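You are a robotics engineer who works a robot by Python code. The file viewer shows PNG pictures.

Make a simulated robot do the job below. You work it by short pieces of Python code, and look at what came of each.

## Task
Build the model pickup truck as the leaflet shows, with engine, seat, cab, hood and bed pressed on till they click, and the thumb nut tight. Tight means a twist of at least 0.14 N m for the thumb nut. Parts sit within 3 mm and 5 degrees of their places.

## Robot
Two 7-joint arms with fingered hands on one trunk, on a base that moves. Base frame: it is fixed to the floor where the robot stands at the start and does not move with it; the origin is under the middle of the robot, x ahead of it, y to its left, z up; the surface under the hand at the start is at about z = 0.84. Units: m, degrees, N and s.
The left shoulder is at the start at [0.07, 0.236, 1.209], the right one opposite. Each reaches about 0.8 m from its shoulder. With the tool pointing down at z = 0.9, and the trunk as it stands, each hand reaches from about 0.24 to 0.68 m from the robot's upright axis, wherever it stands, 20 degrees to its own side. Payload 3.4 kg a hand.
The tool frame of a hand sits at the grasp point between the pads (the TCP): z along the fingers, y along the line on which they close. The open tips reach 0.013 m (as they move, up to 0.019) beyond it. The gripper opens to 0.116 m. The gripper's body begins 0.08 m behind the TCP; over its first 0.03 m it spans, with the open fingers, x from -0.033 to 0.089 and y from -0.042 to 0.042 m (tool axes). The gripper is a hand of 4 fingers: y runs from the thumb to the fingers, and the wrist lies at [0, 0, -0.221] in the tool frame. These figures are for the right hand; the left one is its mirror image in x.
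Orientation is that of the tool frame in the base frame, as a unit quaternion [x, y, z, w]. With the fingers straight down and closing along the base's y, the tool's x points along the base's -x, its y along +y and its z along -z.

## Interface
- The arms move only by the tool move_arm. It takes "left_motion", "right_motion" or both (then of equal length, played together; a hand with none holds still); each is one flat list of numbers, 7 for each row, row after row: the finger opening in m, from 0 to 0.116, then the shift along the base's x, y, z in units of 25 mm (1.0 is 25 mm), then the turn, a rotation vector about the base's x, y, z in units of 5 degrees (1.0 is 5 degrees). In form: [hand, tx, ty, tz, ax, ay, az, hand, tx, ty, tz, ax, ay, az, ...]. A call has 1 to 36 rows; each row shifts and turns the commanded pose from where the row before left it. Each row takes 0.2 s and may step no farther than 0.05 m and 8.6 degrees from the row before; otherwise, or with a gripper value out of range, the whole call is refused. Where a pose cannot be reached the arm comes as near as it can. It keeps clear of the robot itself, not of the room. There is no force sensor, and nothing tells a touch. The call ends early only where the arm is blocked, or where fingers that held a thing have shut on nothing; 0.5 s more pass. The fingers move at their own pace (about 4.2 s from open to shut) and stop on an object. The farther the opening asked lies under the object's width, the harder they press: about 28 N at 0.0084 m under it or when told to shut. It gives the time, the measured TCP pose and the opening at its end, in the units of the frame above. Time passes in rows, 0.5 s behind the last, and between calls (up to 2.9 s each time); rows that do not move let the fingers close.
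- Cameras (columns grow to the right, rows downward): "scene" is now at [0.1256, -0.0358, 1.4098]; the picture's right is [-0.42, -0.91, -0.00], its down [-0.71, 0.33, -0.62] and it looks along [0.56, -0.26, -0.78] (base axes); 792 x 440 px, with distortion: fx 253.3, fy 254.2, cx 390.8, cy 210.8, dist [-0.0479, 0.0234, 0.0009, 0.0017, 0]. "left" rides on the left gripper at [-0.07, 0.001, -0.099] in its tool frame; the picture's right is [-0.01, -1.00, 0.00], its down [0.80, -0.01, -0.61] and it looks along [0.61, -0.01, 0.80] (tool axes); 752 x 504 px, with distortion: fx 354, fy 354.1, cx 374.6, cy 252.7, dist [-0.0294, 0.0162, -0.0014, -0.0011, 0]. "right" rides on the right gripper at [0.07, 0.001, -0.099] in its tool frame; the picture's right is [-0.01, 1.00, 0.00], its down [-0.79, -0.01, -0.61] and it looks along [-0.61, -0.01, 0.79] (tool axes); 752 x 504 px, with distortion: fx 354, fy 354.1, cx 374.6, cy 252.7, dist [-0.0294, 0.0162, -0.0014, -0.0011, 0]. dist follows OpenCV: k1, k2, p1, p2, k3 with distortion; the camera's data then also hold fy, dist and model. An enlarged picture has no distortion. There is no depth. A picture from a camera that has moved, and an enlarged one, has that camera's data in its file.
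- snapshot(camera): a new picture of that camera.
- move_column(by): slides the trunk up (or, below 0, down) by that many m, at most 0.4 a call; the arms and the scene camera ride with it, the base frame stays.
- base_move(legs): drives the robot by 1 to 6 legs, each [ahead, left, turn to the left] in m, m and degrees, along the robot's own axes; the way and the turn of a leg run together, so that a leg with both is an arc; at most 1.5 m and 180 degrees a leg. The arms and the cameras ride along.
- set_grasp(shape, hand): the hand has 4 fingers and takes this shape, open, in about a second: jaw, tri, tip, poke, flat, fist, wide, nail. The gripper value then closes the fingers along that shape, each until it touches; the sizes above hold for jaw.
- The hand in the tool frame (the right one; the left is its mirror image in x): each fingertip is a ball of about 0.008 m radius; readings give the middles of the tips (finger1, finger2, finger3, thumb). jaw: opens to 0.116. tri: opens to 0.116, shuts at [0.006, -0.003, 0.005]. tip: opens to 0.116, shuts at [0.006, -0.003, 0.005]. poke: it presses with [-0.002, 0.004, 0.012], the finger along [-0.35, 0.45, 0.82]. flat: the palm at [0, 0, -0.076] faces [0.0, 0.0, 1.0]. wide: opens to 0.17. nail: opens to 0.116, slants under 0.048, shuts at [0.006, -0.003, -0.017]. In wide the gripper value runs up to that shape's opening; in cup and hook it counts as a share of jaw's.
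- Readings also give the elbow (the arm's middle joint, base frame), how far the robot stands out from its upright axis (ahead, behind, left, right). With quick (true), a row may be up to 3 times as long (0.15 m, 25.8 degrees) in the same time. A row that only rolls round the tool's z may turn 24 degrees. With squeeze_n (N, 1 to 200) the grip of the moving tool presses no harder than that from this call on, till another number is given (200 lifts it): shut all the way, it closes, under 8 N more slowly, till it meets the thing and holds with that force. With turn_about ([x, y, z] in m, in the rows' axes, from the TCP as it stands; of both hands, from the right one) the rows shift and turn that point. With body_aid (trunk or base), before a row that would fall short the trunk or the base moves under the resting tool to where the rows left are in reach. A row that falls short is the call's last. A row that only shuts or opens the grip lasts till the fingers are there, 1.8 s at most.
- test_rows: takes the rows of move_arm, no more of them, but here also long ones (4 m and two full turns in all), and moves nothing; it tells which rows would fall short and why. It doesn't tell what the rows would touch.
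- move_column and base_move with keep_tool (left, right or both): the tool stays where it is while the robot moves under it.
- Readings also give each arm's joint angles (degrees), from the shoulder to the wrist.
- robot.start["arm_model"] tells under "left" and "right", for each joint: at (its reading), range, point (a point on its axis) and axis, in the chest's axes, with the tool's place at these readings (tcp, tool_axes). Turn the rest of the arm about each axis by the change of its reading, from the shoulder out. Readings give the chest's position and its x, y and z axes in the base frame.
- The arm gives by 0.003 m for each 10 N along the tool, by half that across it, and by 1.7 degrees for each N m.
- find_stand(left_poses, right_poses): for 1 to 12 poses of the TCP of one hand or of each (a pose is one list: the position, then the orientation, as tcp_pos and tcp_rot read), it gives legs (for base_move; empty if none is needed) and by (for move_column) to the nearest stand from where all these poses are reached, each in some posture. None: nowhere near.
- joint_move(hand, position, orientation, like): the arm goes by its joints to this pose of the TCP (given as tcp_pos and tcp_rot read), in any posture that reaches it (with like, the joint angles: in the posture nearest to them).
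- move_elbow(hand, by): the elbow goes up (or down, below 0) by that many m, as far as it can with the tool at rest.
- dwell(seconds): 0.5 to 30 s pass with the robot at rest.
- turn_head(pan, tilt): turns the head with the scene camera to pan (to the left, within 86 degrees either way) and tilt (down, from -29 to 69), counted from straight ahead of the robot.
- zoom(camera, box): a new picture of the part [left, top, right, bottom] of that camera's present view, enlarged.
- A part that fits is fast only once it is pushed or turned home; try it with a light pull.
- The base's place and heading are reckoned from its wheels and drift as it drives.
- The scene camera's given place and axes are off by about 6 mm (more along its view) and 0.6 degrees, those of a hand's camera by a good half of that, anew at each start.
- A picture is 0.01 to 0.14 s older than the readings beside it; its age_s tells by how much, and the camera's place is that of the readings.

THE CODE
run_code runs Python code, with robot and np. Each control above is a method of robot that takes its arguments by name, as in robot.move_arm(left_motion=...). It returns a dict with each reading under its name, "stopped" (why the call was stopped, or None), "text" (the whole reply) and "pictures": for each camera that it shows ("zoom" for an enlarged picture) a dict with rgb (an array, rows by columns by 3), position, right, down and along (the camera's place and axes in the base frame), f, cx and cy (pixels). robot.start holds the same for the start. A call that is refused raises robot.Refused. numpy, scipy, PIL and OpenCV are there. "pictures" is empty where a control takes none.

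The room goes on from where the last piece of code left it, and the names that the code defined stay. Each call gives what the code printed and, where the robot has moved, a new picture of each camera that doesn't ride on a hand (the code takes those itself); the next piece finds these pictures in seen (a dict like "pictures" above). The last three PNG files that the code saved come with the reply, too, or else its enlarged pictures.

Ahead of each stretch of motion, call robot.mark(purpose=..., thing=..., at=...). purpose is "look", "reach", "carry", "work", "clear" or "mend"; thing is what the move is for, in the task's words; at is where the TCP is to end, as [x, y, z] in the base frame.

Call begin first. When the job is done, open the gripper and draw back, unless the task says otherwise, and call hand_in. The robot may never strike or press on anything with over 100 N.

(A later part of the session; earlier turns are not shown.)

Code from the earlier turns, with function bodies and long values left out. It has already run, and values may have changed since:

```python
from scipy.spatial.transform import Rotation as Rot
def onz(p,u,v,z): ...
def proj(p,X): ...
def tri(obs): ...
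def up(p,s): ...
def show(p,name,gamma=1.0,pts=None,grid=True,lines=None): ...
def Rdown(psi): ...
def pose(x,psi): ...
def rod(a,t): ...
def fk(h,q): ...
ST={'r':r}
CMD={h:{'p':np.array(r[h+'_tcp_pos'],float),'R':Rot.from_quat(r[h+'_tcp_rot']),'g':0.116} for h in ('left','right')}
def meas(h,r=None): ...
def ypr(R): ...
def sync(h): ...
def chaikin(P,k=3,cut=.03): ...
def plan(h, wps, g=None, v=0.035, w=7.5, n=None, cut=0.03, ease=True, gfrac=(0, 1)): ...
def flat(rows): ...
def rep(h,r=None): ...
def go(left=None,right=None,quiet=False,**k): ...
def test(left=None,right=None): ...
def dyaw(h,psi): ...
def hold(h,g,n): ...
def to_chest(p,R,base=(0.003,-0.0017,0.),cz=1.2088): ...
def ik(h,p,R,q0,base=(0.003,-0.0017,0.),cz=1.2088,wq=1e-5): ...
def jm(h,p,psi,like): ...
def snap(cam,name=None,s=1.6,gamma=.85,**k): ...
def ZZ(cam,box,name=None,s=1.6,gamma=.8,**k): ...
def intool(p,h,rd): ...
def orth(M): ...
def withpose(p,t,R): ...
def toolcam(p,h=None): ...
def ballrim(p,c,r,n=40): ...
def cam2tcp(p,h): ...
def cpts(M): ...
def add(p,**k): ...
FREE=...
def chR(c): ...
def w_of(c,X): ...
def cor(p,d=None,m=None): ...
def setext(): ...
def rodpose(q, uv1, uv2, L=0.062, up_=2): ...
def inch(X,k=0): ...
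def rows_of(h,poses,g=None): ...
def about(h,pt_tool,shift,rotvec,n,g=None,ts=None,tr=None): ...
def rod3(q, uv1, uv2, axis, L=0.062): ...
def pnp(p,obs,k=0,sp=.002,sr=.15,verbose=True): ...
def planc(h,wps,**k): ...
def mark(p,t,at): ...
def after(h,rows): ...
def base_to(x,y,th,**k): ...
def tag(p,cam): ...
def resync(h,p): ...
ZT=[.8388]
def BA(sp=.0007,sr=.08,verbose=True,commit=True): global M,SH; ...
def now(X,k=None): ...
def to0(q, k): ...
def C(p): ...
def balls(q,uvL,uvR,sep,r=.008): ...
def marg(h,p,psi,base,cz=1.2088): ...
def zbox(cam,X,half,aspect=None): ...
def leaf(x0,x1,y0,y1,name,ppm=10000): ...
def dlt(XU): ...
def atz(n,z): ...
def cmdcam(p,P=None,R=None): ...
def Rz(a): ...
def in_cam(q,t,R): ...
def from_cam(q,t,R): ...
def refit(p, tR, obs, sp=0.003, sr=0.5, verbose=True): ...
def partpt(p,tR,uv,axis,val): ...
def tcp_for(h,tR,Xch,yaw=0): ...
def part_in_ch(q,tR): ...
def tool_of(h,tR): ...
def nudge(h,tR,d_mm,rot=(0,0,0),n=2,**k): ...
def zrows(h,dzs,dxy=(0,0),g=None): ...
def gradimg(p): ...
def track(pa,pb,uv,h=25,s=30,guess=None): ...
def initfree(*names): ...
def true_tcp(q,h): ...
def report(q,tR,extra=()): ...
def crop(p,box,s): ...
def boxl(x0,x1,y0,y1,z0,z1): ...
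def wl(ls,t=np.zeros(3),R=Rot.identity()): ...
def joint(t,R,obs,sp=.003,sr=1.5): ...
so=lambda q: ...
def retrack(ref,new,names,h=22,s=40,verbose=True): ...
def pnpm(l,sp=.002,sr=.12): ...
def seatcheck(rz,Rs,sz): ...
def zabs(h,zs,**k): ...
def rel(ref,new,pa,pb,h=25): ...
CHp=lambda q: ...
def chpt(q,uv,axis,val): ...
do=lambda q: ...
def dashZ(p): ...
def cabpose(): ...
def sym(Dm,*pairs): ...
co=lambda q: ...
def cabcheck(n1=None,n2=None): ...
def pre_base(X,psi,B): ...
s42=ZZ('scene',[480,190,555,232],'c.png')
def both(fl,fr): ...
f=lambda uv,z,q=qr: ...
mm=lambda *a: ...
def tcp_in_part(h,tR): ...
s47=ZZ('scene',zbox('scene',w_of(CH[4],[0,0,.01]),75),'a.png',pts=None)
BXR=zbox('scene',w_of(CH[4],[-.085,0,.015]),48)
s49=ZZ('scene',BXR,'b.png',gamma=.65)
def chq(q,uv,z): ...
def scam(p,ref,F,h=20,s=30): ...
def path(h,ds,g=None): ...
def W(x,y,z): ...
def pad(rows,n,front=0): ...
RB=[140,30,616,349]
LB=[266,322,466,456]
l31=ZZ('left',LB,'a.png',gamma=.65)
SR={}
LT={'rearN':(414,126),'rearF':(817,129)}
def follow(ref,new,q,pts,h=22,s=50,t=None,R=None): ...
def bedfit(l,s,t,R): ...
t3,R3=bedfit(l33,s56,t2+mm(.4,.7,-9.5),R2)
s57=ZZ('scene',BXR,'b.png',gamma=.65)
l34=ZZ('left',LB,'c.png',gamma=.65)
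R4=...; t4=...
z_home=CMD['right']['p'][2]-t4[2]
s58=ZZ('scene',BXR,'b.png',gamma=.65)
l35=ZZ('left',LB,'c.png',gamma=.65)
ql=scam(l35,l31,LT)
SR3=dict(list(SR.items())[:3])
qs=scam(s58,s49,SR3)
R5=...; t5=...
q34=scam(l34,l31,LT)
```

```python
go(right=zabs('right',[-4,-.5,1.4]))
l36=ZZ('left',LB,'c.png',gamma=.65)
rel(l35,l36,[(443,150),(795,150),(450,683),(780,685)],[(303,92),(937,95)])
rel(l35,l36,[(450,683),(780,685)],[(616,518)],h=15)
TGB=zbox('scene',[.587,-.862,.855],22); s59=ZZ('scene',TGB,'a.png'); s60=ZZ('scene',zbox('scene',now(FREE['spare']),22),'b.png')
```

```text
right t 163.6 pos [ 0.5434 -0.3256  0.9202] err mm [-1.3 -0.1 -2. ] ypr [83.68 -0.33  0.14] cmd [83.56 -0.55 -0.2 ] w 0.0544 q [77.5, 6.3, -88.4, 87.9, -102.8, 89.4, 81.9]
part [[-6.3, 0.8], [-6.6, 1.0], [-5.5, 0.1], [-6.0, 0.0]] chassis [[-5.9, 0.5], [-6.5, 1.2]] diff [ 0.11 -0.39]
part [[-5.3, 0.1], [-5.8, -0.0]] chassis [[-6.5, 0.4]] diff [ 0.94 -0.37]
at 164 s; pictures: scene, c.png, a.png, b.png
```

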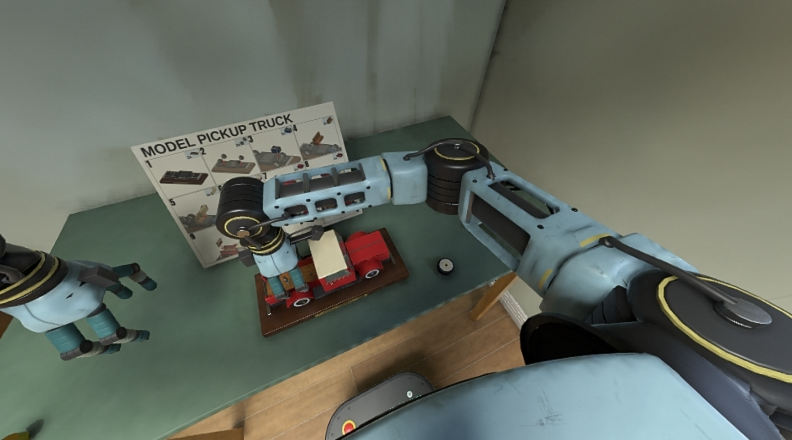

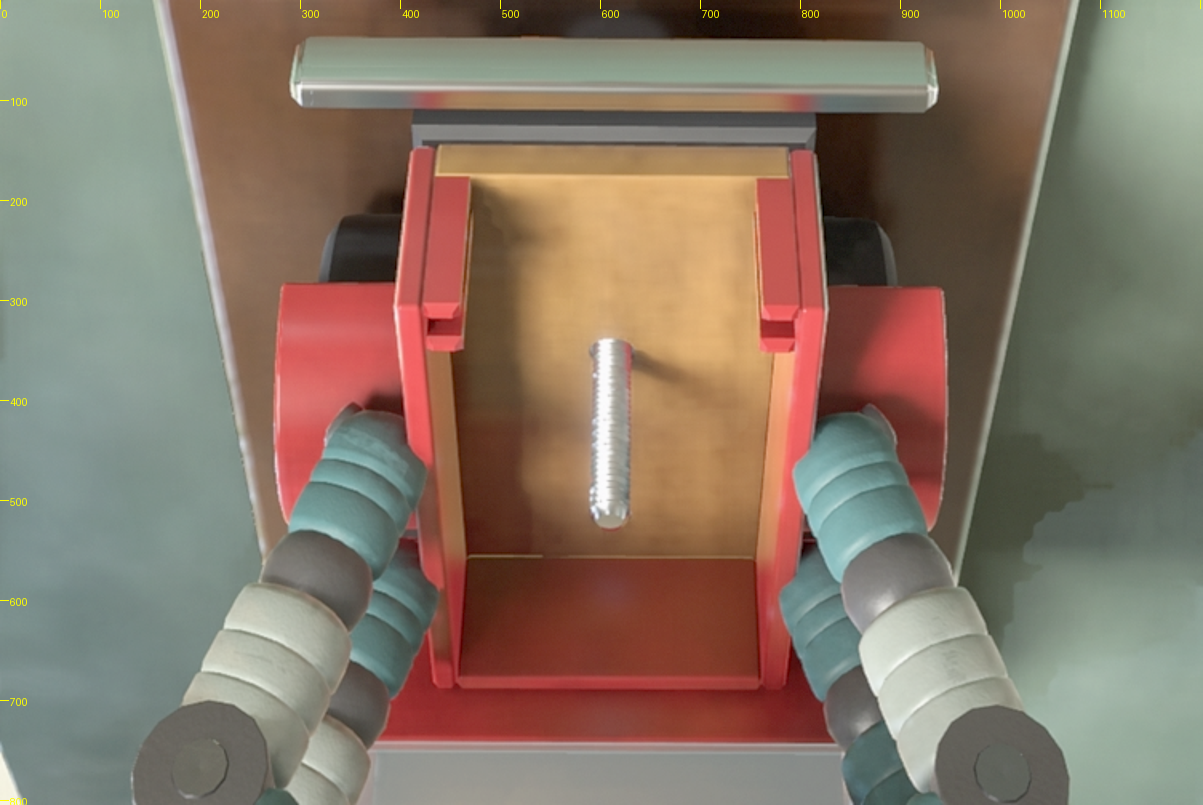

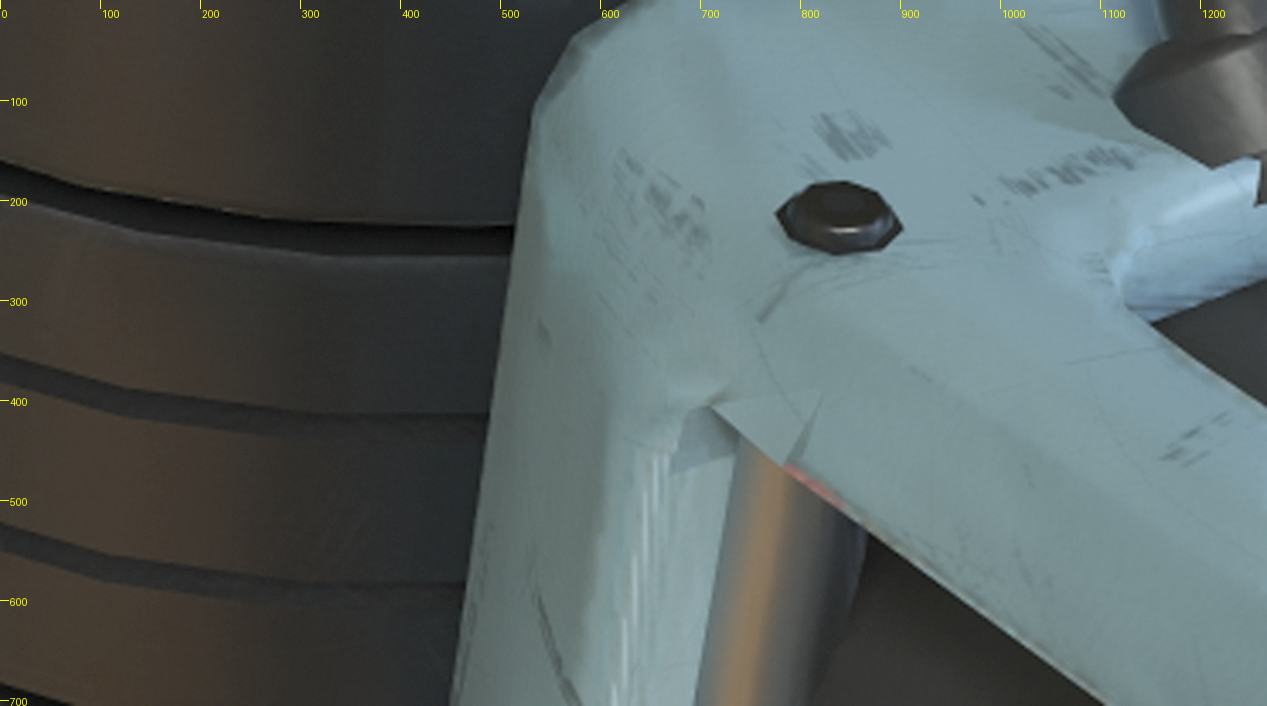

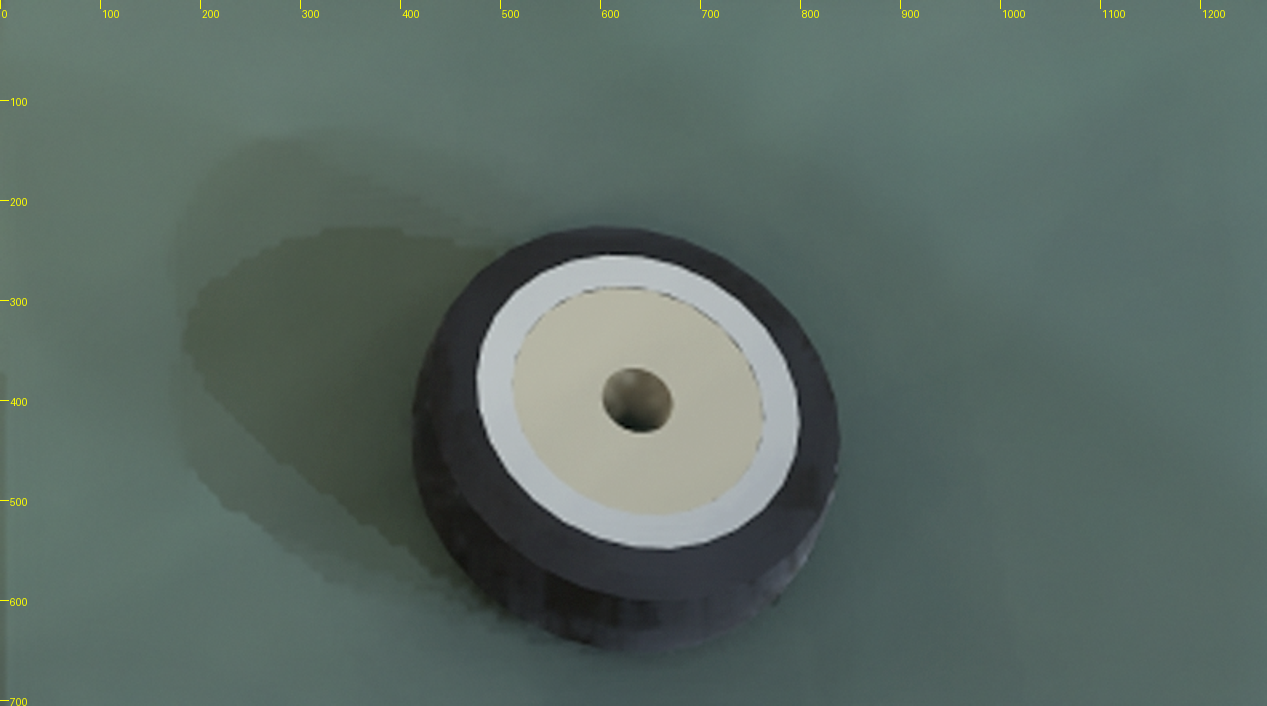

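```python
q=C(s42); zt=ZT[0]
a=onz(q,482,333,zt); b=onz(q,692,542,zt); print(a,b,np.linalg.norm(a-b)); tgy=np.degrees(np.arctan2(*(a-b)[[1,0]])); print(tgy)
tgo=(a+b)/2+Rz(tgy).apply([0,-.002,0]); tR=in_cam(q,tgo,Rz(tgy))
for nm,uv,ax,v in (('bot other',(707,533),2,0),('bar bottom near',(746,455),1,.004),('bar bottom far',(531,246),1,.004),('bar top near',(766,424),1,.003),('bar top far',(553,214),1,.003),('top back',(790,415),1,-.004),('stripe',(551,315),1,.002),('stripe',(686,450),1,.002),('holder',(619,546),2,0),('holder',(455,383),2,0),('holder top',(681,489),1,.0025)):
    print(nm,(partpt(s42,tR,uv,ax,v)*1e3).round(1))
print(tgo)
```

```text
[ 0.6215 -0.8647  0.839 ] [ 0.5709 -0.8591  0.839 ] 0.05090369689187519
-6.249088522536107
bot other [-25.2  -1.7   0. ]
bar bottom near [-25.4   4.   25.6]
bar bottom far [24.8  4.  25.7]
bar top near [-24.7   3.   32.8]
bar top far [24.9  3.  33.7]
top back [-24.3  -4.   30.6]
stripe [16.4  2.  15.1]
stripe [-15.9   2.   14.6]
holder [-20.6  13.8   0. ]
holder [18.9 14.2  0. ]
holder top [-19.1   2.5   7.7]
[ 0.596  -0.8639  0.839 ]
at 164 s; pictures: none, as the robot has not moved
```

```python
pr=CMD['right']['p'].copy()
mark('clear','bed',pr)
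go(right=hold('right',.070,1))
assert ST['r']['right_gripper_width']>.064
Tt=np.r_[tgo[:2],.8725]
rr=planc('right',[(pr+[0,0,.085],0),(np.r_[tgo[0]-.01,tgo[1]+.12,.99],-75),(Tt+[0,0,.075],dyaw('right',tgy)),(Tt+[0,0,.035],dyaw('right',tgy)),Rdown(tgy)],g=.032,v=.04,gfrac=(.12,1))
test(None,rr); print(len(rr),rr[:5].round(2))
```

```text
right t 164.6 pos [ 0.5419 -0.3258  0.921 ] err mm [-2.8 -0.3 -1.2] ypr [83.76 -0.49  0.14] cmd [83.56 -0.55 -0.2 ] w 0.0695 q [77.6, 6.2, -88.4, 88.1, -102.9, 89.5, 82.1]
every row is in reach
right fingertips at the last pose, as now bent (base frame): [[0.58, -0.82, 0.902], [0.618, -0.824, 0.903], [0.609, -0.909, 0.901], [0.571, -0.905, 0.902]]
19 [[ 0.07  0.    0.    0.5   0.    0.   -0.  ]
 [ 0.07  0.   -0.02  1.08  0.    0.   -0.01]
 [ 0.07  0.05 -0.54  1.34  0.    0.01 -0.49]
 [ 0.03  0.14 -1.44  0.34  0.    0.01 -1.29]
 [ 0.03  0.15 -1.5  -0.01  0.    0.01 -1.34]]
at 165 s; pictures: scene
```

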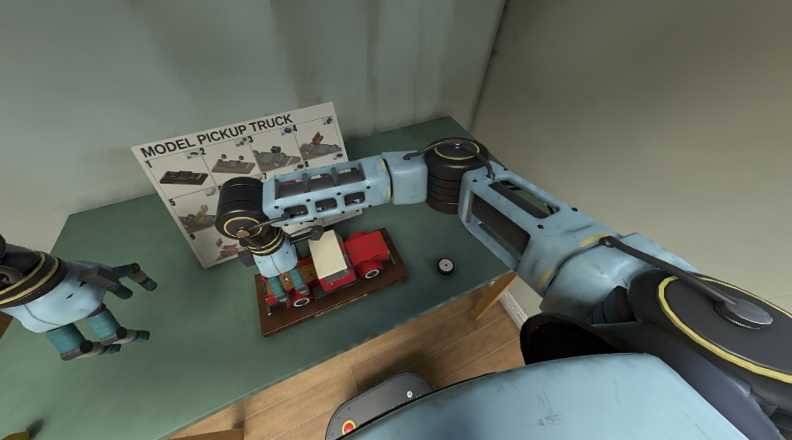

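```python
mark('reach','tailgate',Tt)
go(right=rr)
R20=snap('right','a.png'); r46=ZZ('right',[266,110,486,257],'b.png'); s61=ZZ('scene',zbox('scene',W(0,0,10),80),'c.png')
```

```text
right t 169.7 pos [ 0.5934 -0.8646  0.9067] err mm [-2.6 -0.7 -0.8] ypr [-6.19 -0.25  0.33] cmd [-6.25  0.   -0.  ] w 0.0323 q [69.8, 62.3, -74.6, 67.8, -97.3, 83.8, 94.9]
at 170 s; pictures: scene, a.png, b.png, c.png
```

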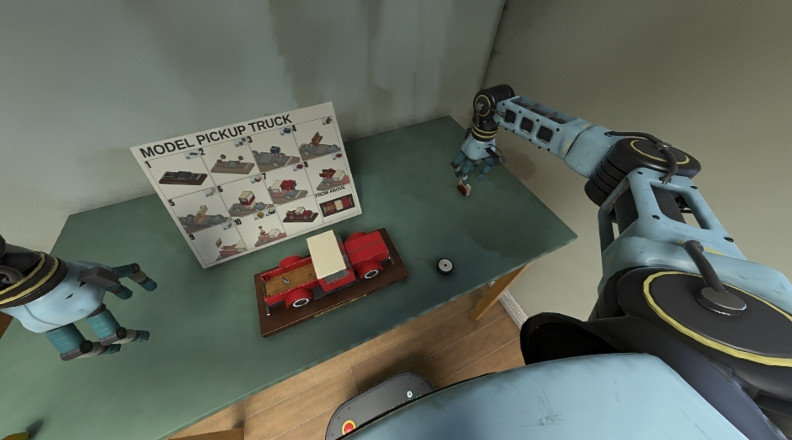

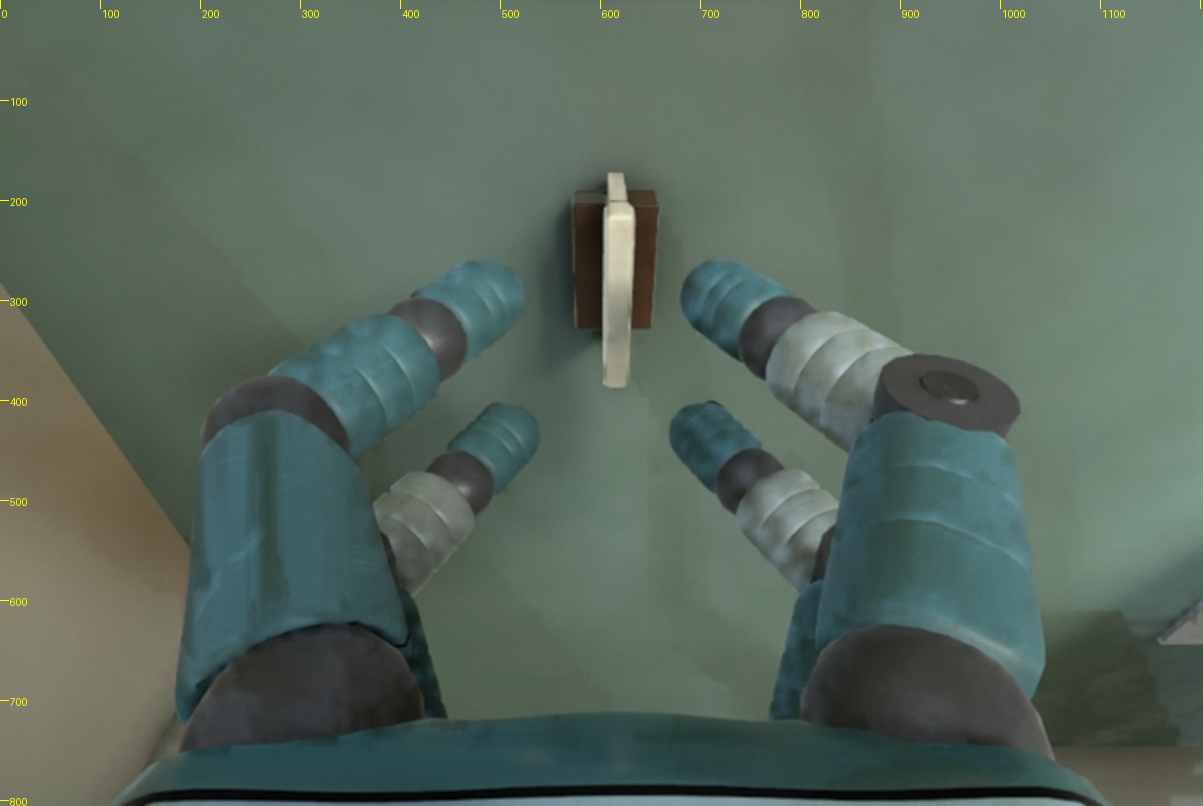

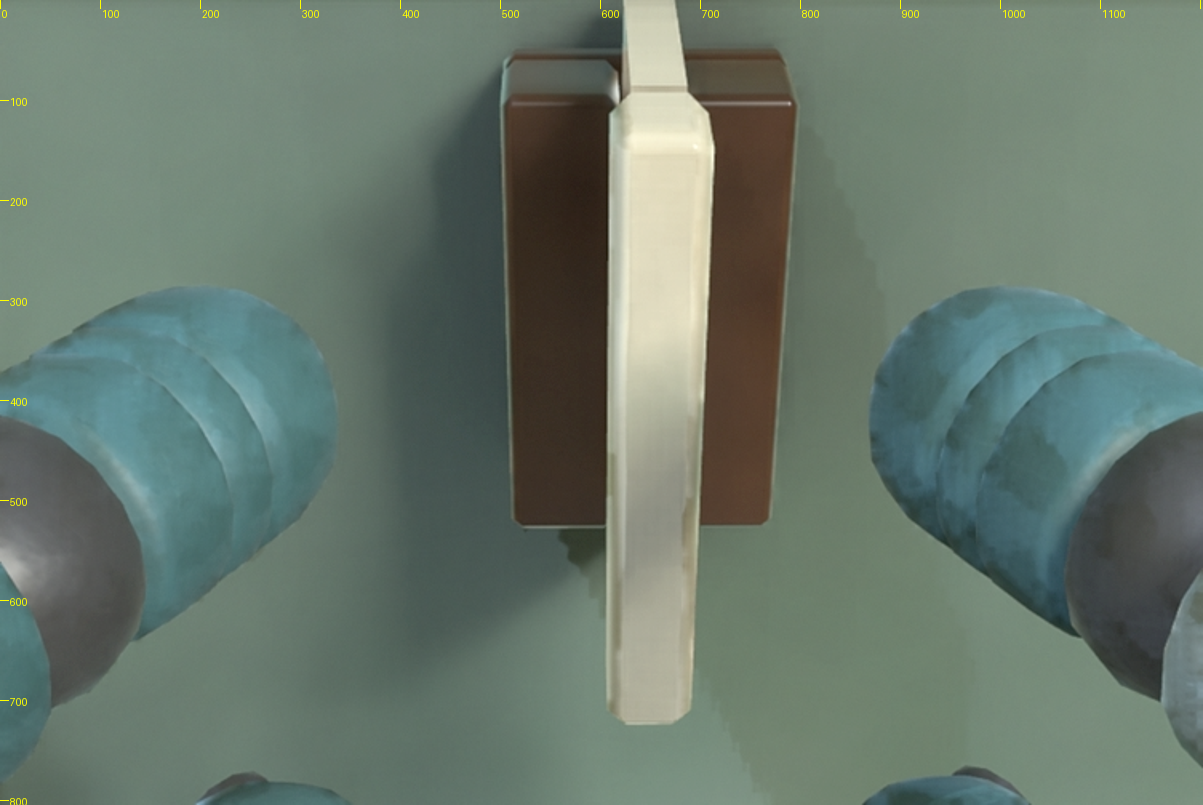

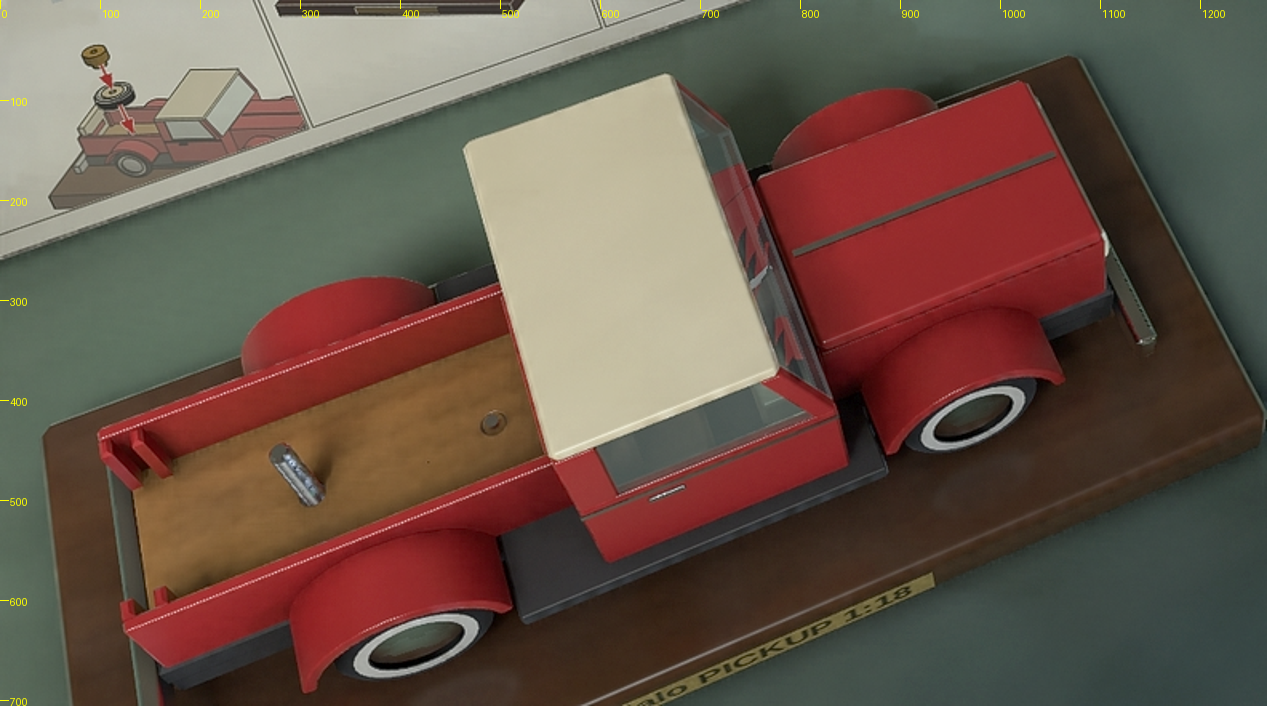

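```python
r47=ZZ('right',[266,98,496,252],'a.png'); TGB=zbox('scene',[.596,-.864,.862],18); s62=ZZ('scene',TGB,'b.png'); s63=ZZ('scene',zbox('scene',W(-118,0,20),26),'c.png',gamma=.7)
```

```text
at 170 s; pictures: a.png, b.png, c.png
```

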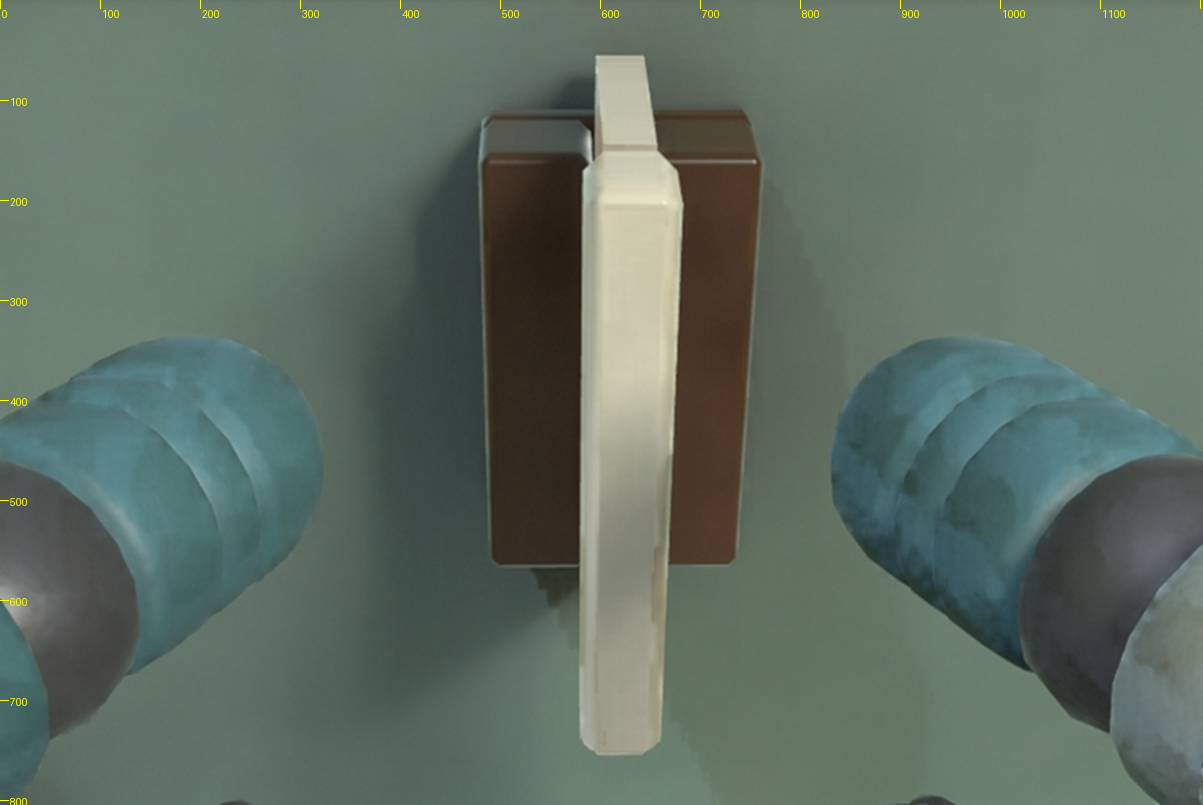

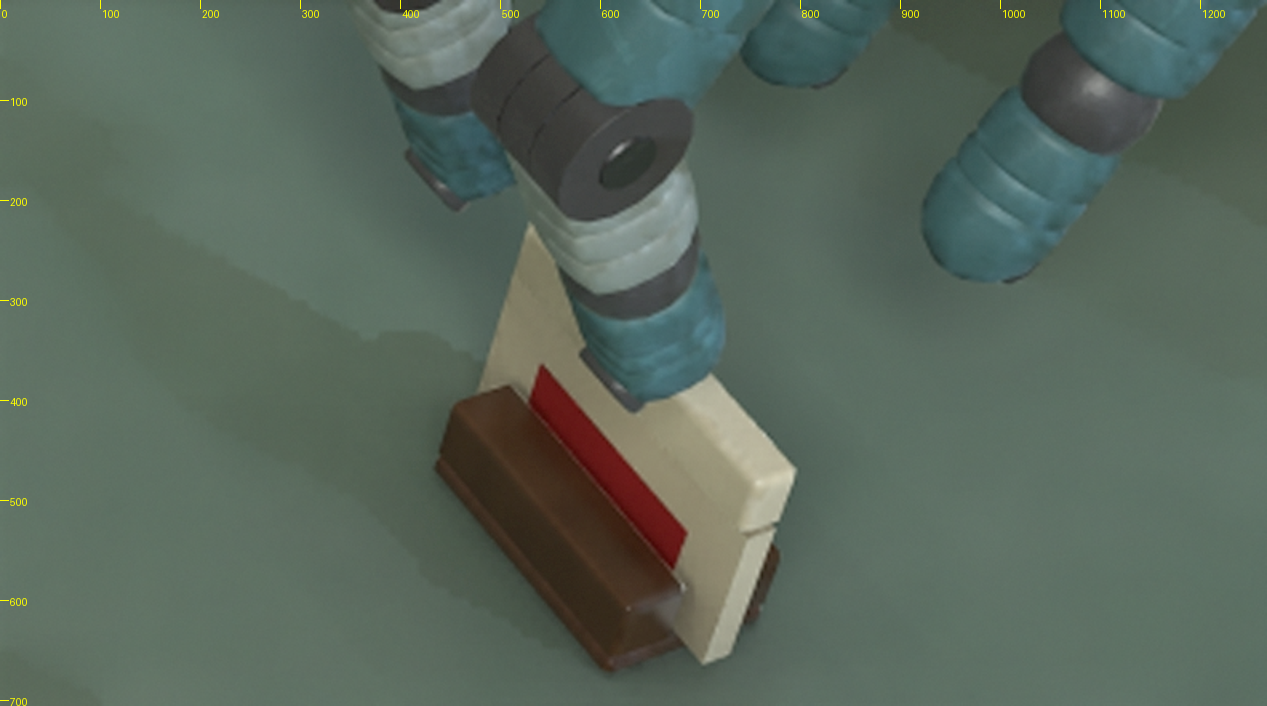

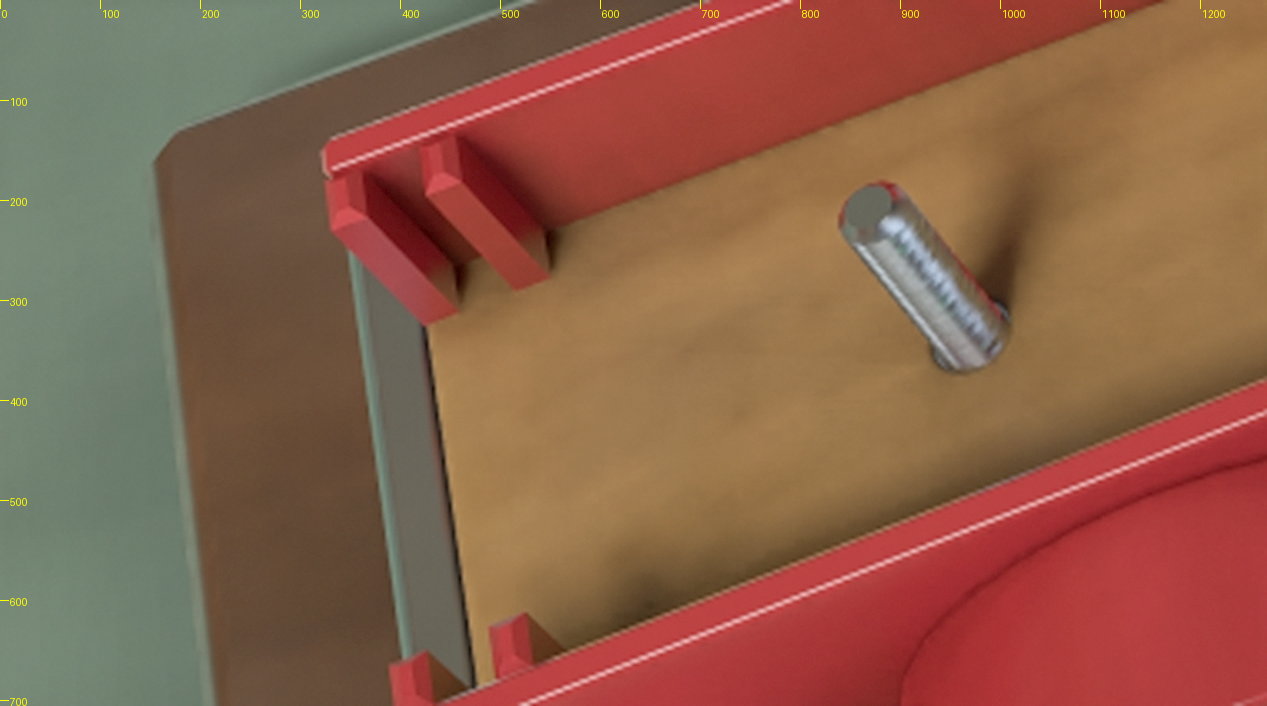

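```python
q=cmdcam(r47); qs=scam(s61,s47,{'stud':(261,462),'plRN':(520,641),chq(C(s47),(552,467),70):(552,467)}) if False else C(s62)
print(tri([(C(r47),644,55.5),(qs,703,664)]),tri([(C(r47),746,109),(qs,608,672)]),tri([(C(r47),666,205),(qs,757,483)]))
a=onz(q,620,55.5,zt+.002); n_=onz(q,633,200,zt+.0325); f_=onz(q,621,740,zt+.0325); y=np.degrees(np.arctan2(*(f_-n_)[[1,0]])); print(a,n_,f_,y,np.linalg.norm(f_-n_))
tR=in_cam(q,a,Rz(y))
for nm,uv,ax,v in (('plate',(596,55.5),2,0),('plate',(644,55.5),2,0),('platetop',(595,145),0,0),('platetop',(657,145),0,0),('bar top edge',(633,197),0,0),('barside',(583,190),0,.001),('barside',(683,200),0,.001),('far',(621,754),0,.050)):
    print(nm,(partpt(r47,tR,uv,ax,v)*1e3).round(2))
tgo=a+Rz(y).apply([.0254,0,0]); tgy=y; print(tgo,CMD['right']['p'])
```

```text
(array([ 0.5673, -0.8545,  0.8431]), [0.0005401678376885084, 0.0005401678376884085]) (array([ 0.574 , -0.8458,  0.8399]), [0.000697731740505265, 0.0006977317405053229]) (array([ 0.5689, -0.8544,  0.8746]), [0.0004911911350856656, 0.0004911911350855382])
[ 0.5706 -0.8569  0.841 ] [ 0.5724 -0.857   0.8715] [ 0.6215 -0.8625  0.8715] -6.439385245121341 0.04938430434393193
plate [-0.   -2.08  0.  ]
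plate [0.   2.08 0.  ]
platetop [ 0.   -2.57 23.64]
platetop [ 0.    2.19 23.66]
bar top edge [ 0.   -0.03 35.02]
barside [ 1.   -3.56 30.69]
barside [ 1.    3.72 32.83]
far [50.    0.04 34.3 ]
[ 0.5958 -0.8598  0.841 ] [ 0.596  -0.8639  0.9075]
at 170 s; pictures: none, as the robot has not moved
```

```python
Tt=np.r_[tgo[:2],.8752]; mark('reach','tailgate',Tt)
rr=planc('right',[(Tt+[0,0,.016],0),(Tt,0),Rdown(tgy)],g=.018,v=.012,cut=.006)
go(right=rr)
RT=[236,120,516,308]; r48=ZZ('right',RT,'a.png'); s64=ZZ('scene',TGB,'b.png')
```

```text
right t 171.3 pos [ 0.5949 -0.8602  0.8734] err mm [-0.9 -0.4 -1.8] ypr [-6.31 -0.25  0.33] cmd [-6.44  0.   -0.  ] w 0.0182 q [68.7, 60.6, -78.7, 65.5, -96.1, 78.7, 94.7]
at 171 s; pictures: scene, a.png, b.png
```

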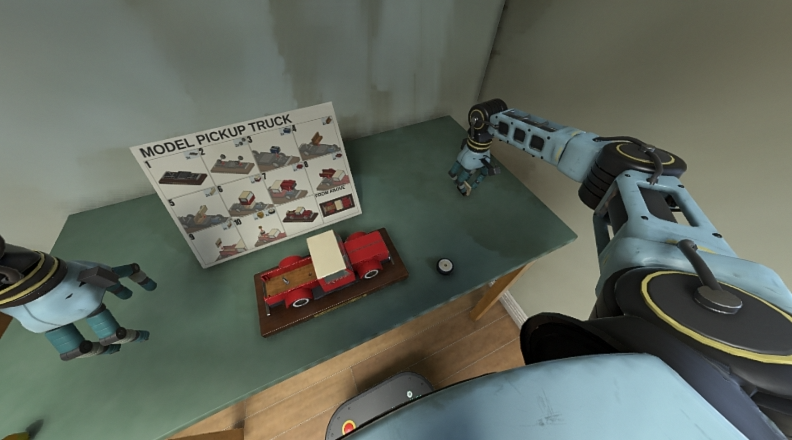

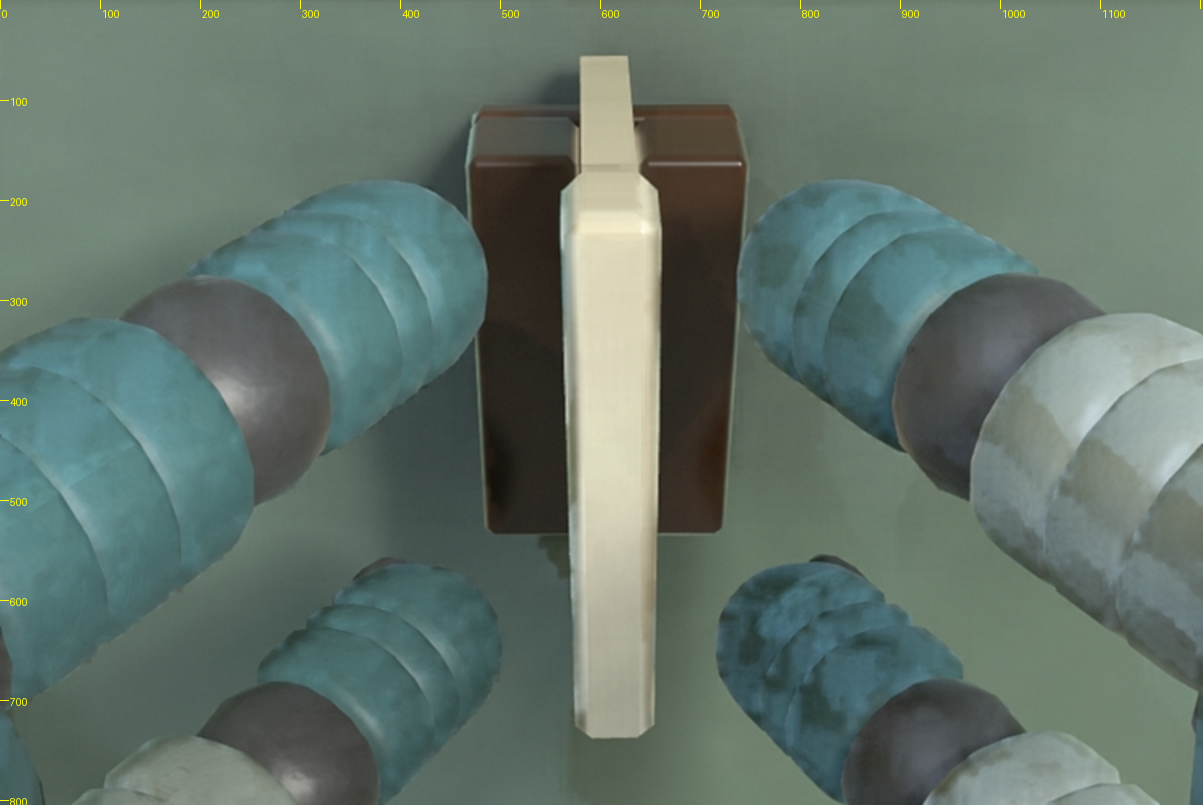

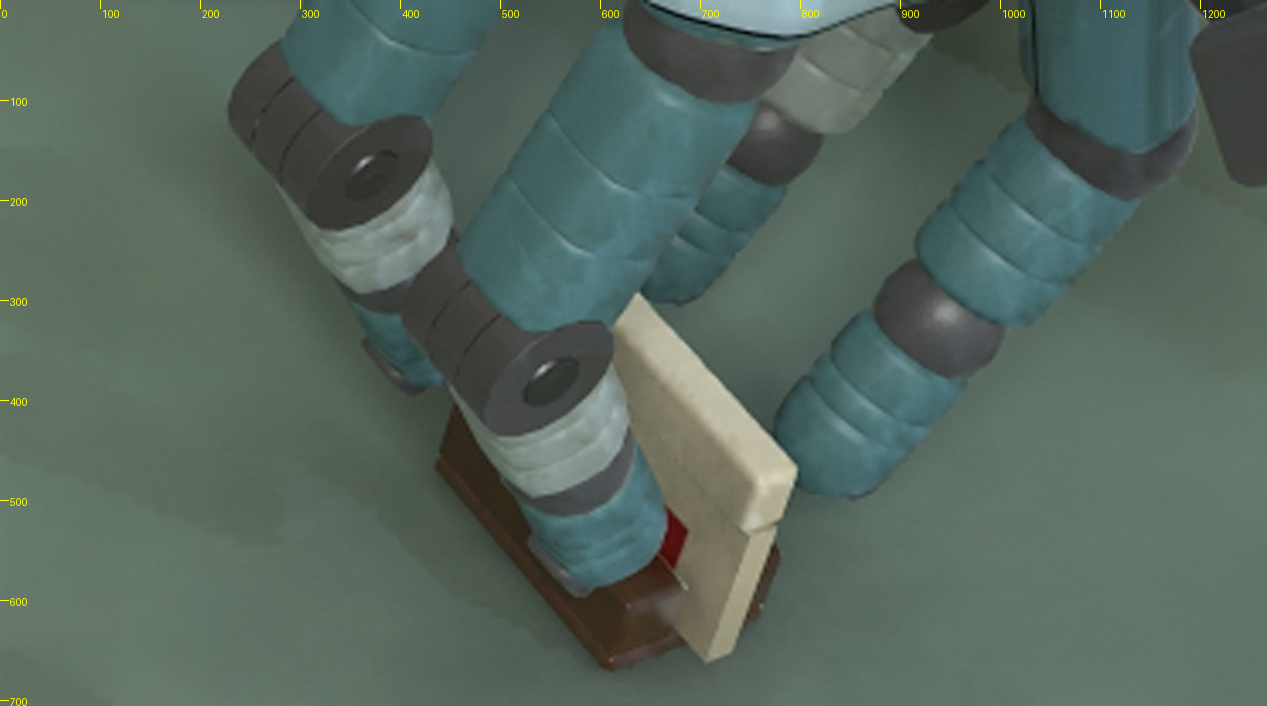

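```python
go(right=hold('right',0.,2),squeeze_n=15)
r49=ZZ('right',RT,'a.png'); s65=ZZ('scene',TGB,'b.png'); print(ST['r']['right_fingertips'])
```

```text
right t 172.6 pos [ 0.5949 -0.8603  0.8733] err mm [-0.9 -0.5 -1.9] ypr [-6.31 -0.25  0.33] cmd [-6.44  0.   -0.  ] w 0.0024 q [68.7, 60.6, -78.7, 65.5, -96.1, 78.7, 94.7]
[[0.019, 0.0089, 0.0048], [-0.0194, 0.0089, 0.0046], [-0.0189, -0.0079, 0.0042], [0.0189, -0.0085, 0.0042]]
at 173 s; pictures: scene, a.png, b.png
```

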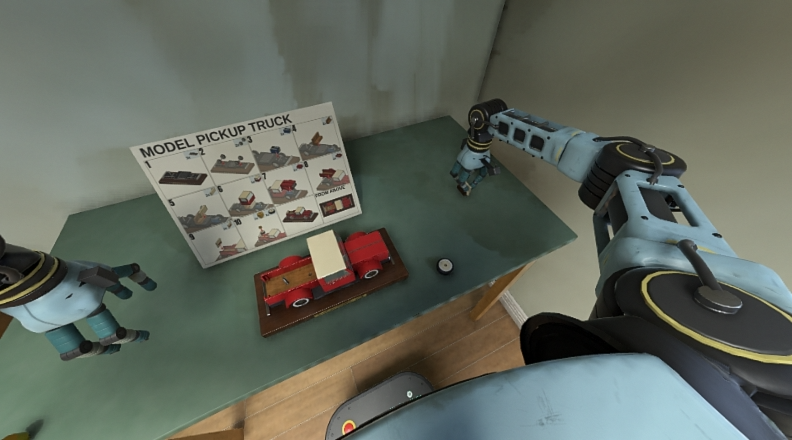

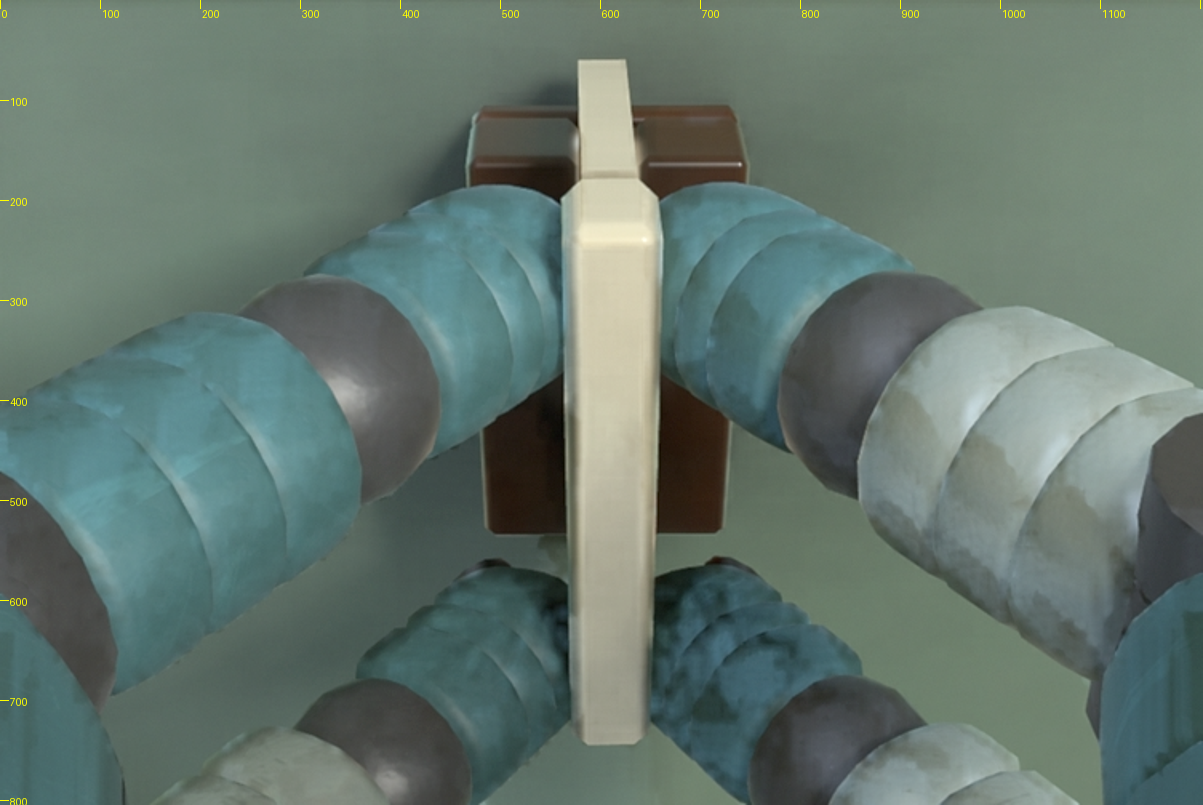

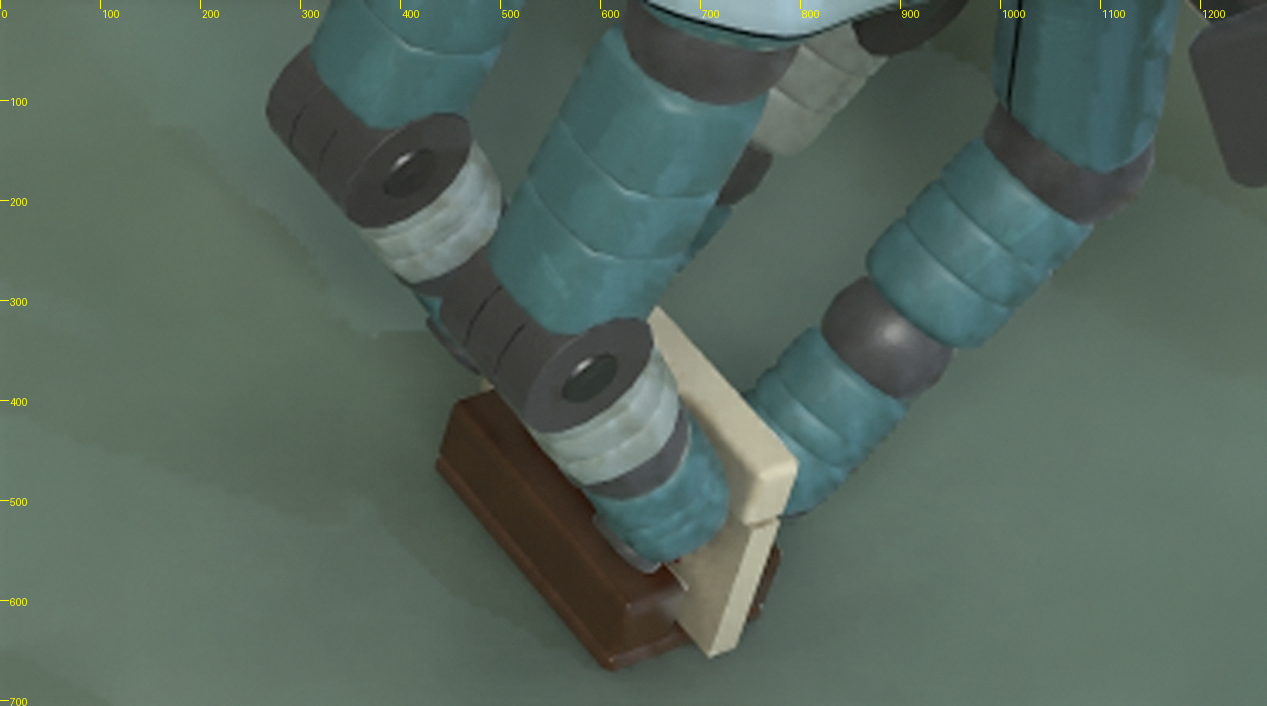

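```python
tRt=in_cam(cmdcam(r49),tgo+[0,0,.002],Rz(tgy))
obs_t=[(mm(-25.4,-2.08,0),(578,60)),(mm(-25.4,2.08,0),(626,60)),(mm(-25.4,0,24),(609,178)),(mm(-24.8,0,33.6),(612,238)),(mm(24.3,0,34),(612,744))]
tRt=refit(r49,tRt,obs_t,sp=.003,sr=1.); tcp_in_part('right',tRt)
q=pnpm([(s63,{'stud':(868,205)})])[0]
print([chpt(q,uv,2,.006) for uv in ((427,325),(460,311),(516,290),(550,277))])
Xs=(chpt(q,(460,311),2,.006)[0]+chpt(q,(516,290),2,.006)[0])/2; print(Xs)
Pt,Rt=tcp_for('right',tRt,mm(-133.8,0,6),yaw=-90); print(Pt,ypr(Rt))
pr=CMD['right']['p'].copy(); dy=(ypr(Rt)[0]-tgy)%360
rr=planc('right',[(pr+[0,0,.04],0),(np.r_[.585,-.70,1.0],55),(W(-20,5,128),dy-30),(W(-130,0,118),dy),(Pt+[0,0,.029],dy),Rt],v=.035,w=8.2,cut=.015)
test(None,rr); b=CMD['right']['p']+np.cumsum(rr[:,1:4],0)*.025; print(np.c_[(inch(b,4)*1e3).round(0),np.cumsum(rr[:,6]*5).round(0)])
```

```text
part moved [-1.37  0.1   0.83] [-0.7  0.5  0.2] res [ 0.3  0.9 -0.   0.3 -0.2 -3.1  0.1  2.  -0.1 -0.1]
right TCP in part [ 1.1  -0.48 31.36] [-0.2 -0.5  0.7]

pnp [0.02 0.13 0.03] [ 0. -0.  0.] res [-0.  0.]
[array([-140.22,   20.67,    6.  ]), array([-137.31,   20.83,    6.  ]), array([-132.4 ,   20.82,    6.  ]), array([-129.4 ,   20.84,    6.  ])]
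-134.85500000000002
[ 0.5491 -0.2709  0.9243] [173.2821   0.5748  -0.636 ]
every row is in reach
right fingertips at the last pose, as now bent (base frame): [[0.565, -0.282, 0.947], [0.527, -0.278, 0.948], [0.529, -0.261, 0.948], [0.567, -0.265, 0.948]]
[[ 445.  112.   -0.   -0.]
 [ 441.  111.   24.    2.]
 [ 418.  107.   43.   10.]
 [ 395.  103.   56.   18.]
 [ 371.   99.   68.   26.]
 [ 348.   94.   81.   34.]
 [ 325.   90.   93.   42.]
 [ 301.   86.  105.   50.]
 [ 276.   80.  112.   58.]
 [ 250.   74.  115.   67.]
 [ 224.   67.  116.   75.]
 [ 197.   60.  117.   83.]
 [ 171.   54.  119.   91.]
 [ 144.   47.  120.   99.]
 [ 118.   40.  121.  107.]
 [  91.   33.  123.  115.]
 [  65.   27.  124.  124.]
 [  39.   20.  125.  132.]
 [  12.   13.  126.  140.]
 [ -15.    7.  127.  148.]
 [ -44.    4.  126.  156.]
 [ -73.    3.  123.  164.]
 [-103.    1.  120.  172.]
 [-129.   -0.  102.  179.]
 [-133.   -1.   78.  180.]
 [-134.   -1.   66.  180.]]
at 173 s; pictures: scene
```

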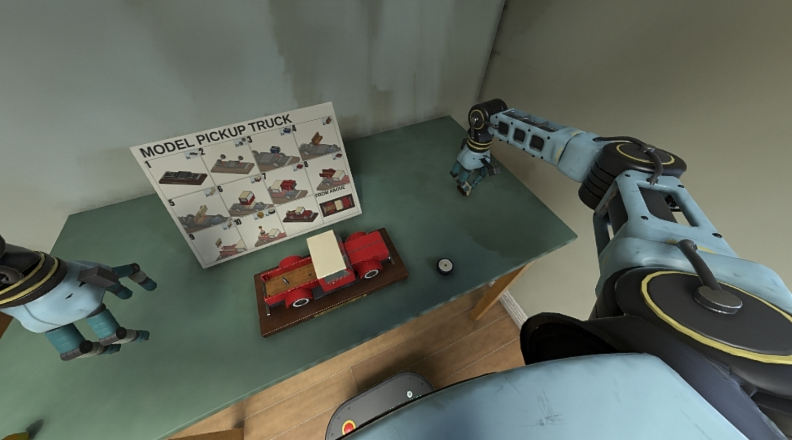

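```python
Pt,Rt=tcp_for('right',tRt,mm(-134.5,0,6),yaw=-90)
rr=planc('right',[(pr+[0,0,.055],0),(np.r_[.585,-.70,1.0],55),(W(-20,5,128),dy-30),(W(-131,0,118),dy),(Pt+[0,0,.028],dy),Rt],v=.033,w=8.2,cut=.015)
print(rr[:3].round(2))
mark('carry','tailgate',Pt)
go(right=rr)
RT2=[216,60,536,274]; r50=ZZ('right',RT2,'a.png'); SB=zbox('scene',W(-118,0,28),36); s66=ZZ('scene',SB,'b.png',gamma=.7); l37=ZZ('left',LB,'c.png',gamma=.7)
```

```text
[[ 0.    0.    0.    0.43  0.   -0.   -0.  ]
 [ 0.   -0.    0.03  0.93  0.   -0.    0.05]
 [ 0.   -0.04  0.62  1.04  0.01 -0.    1.07]]
right t 179.6 pos [ 0.5473 -0.272   0.9518] err mm [-1.9 -1.8 -0.5] ypr [173.47   1.08  -0.74] cmd [173.28   0.57  -0.64] w 0.0023 q [81.8, -6.3, -87.2, 74.5, -98.3, 92.2, -8.8]
at 180 s; pictures: scene, a.png, b.png, c.png
```

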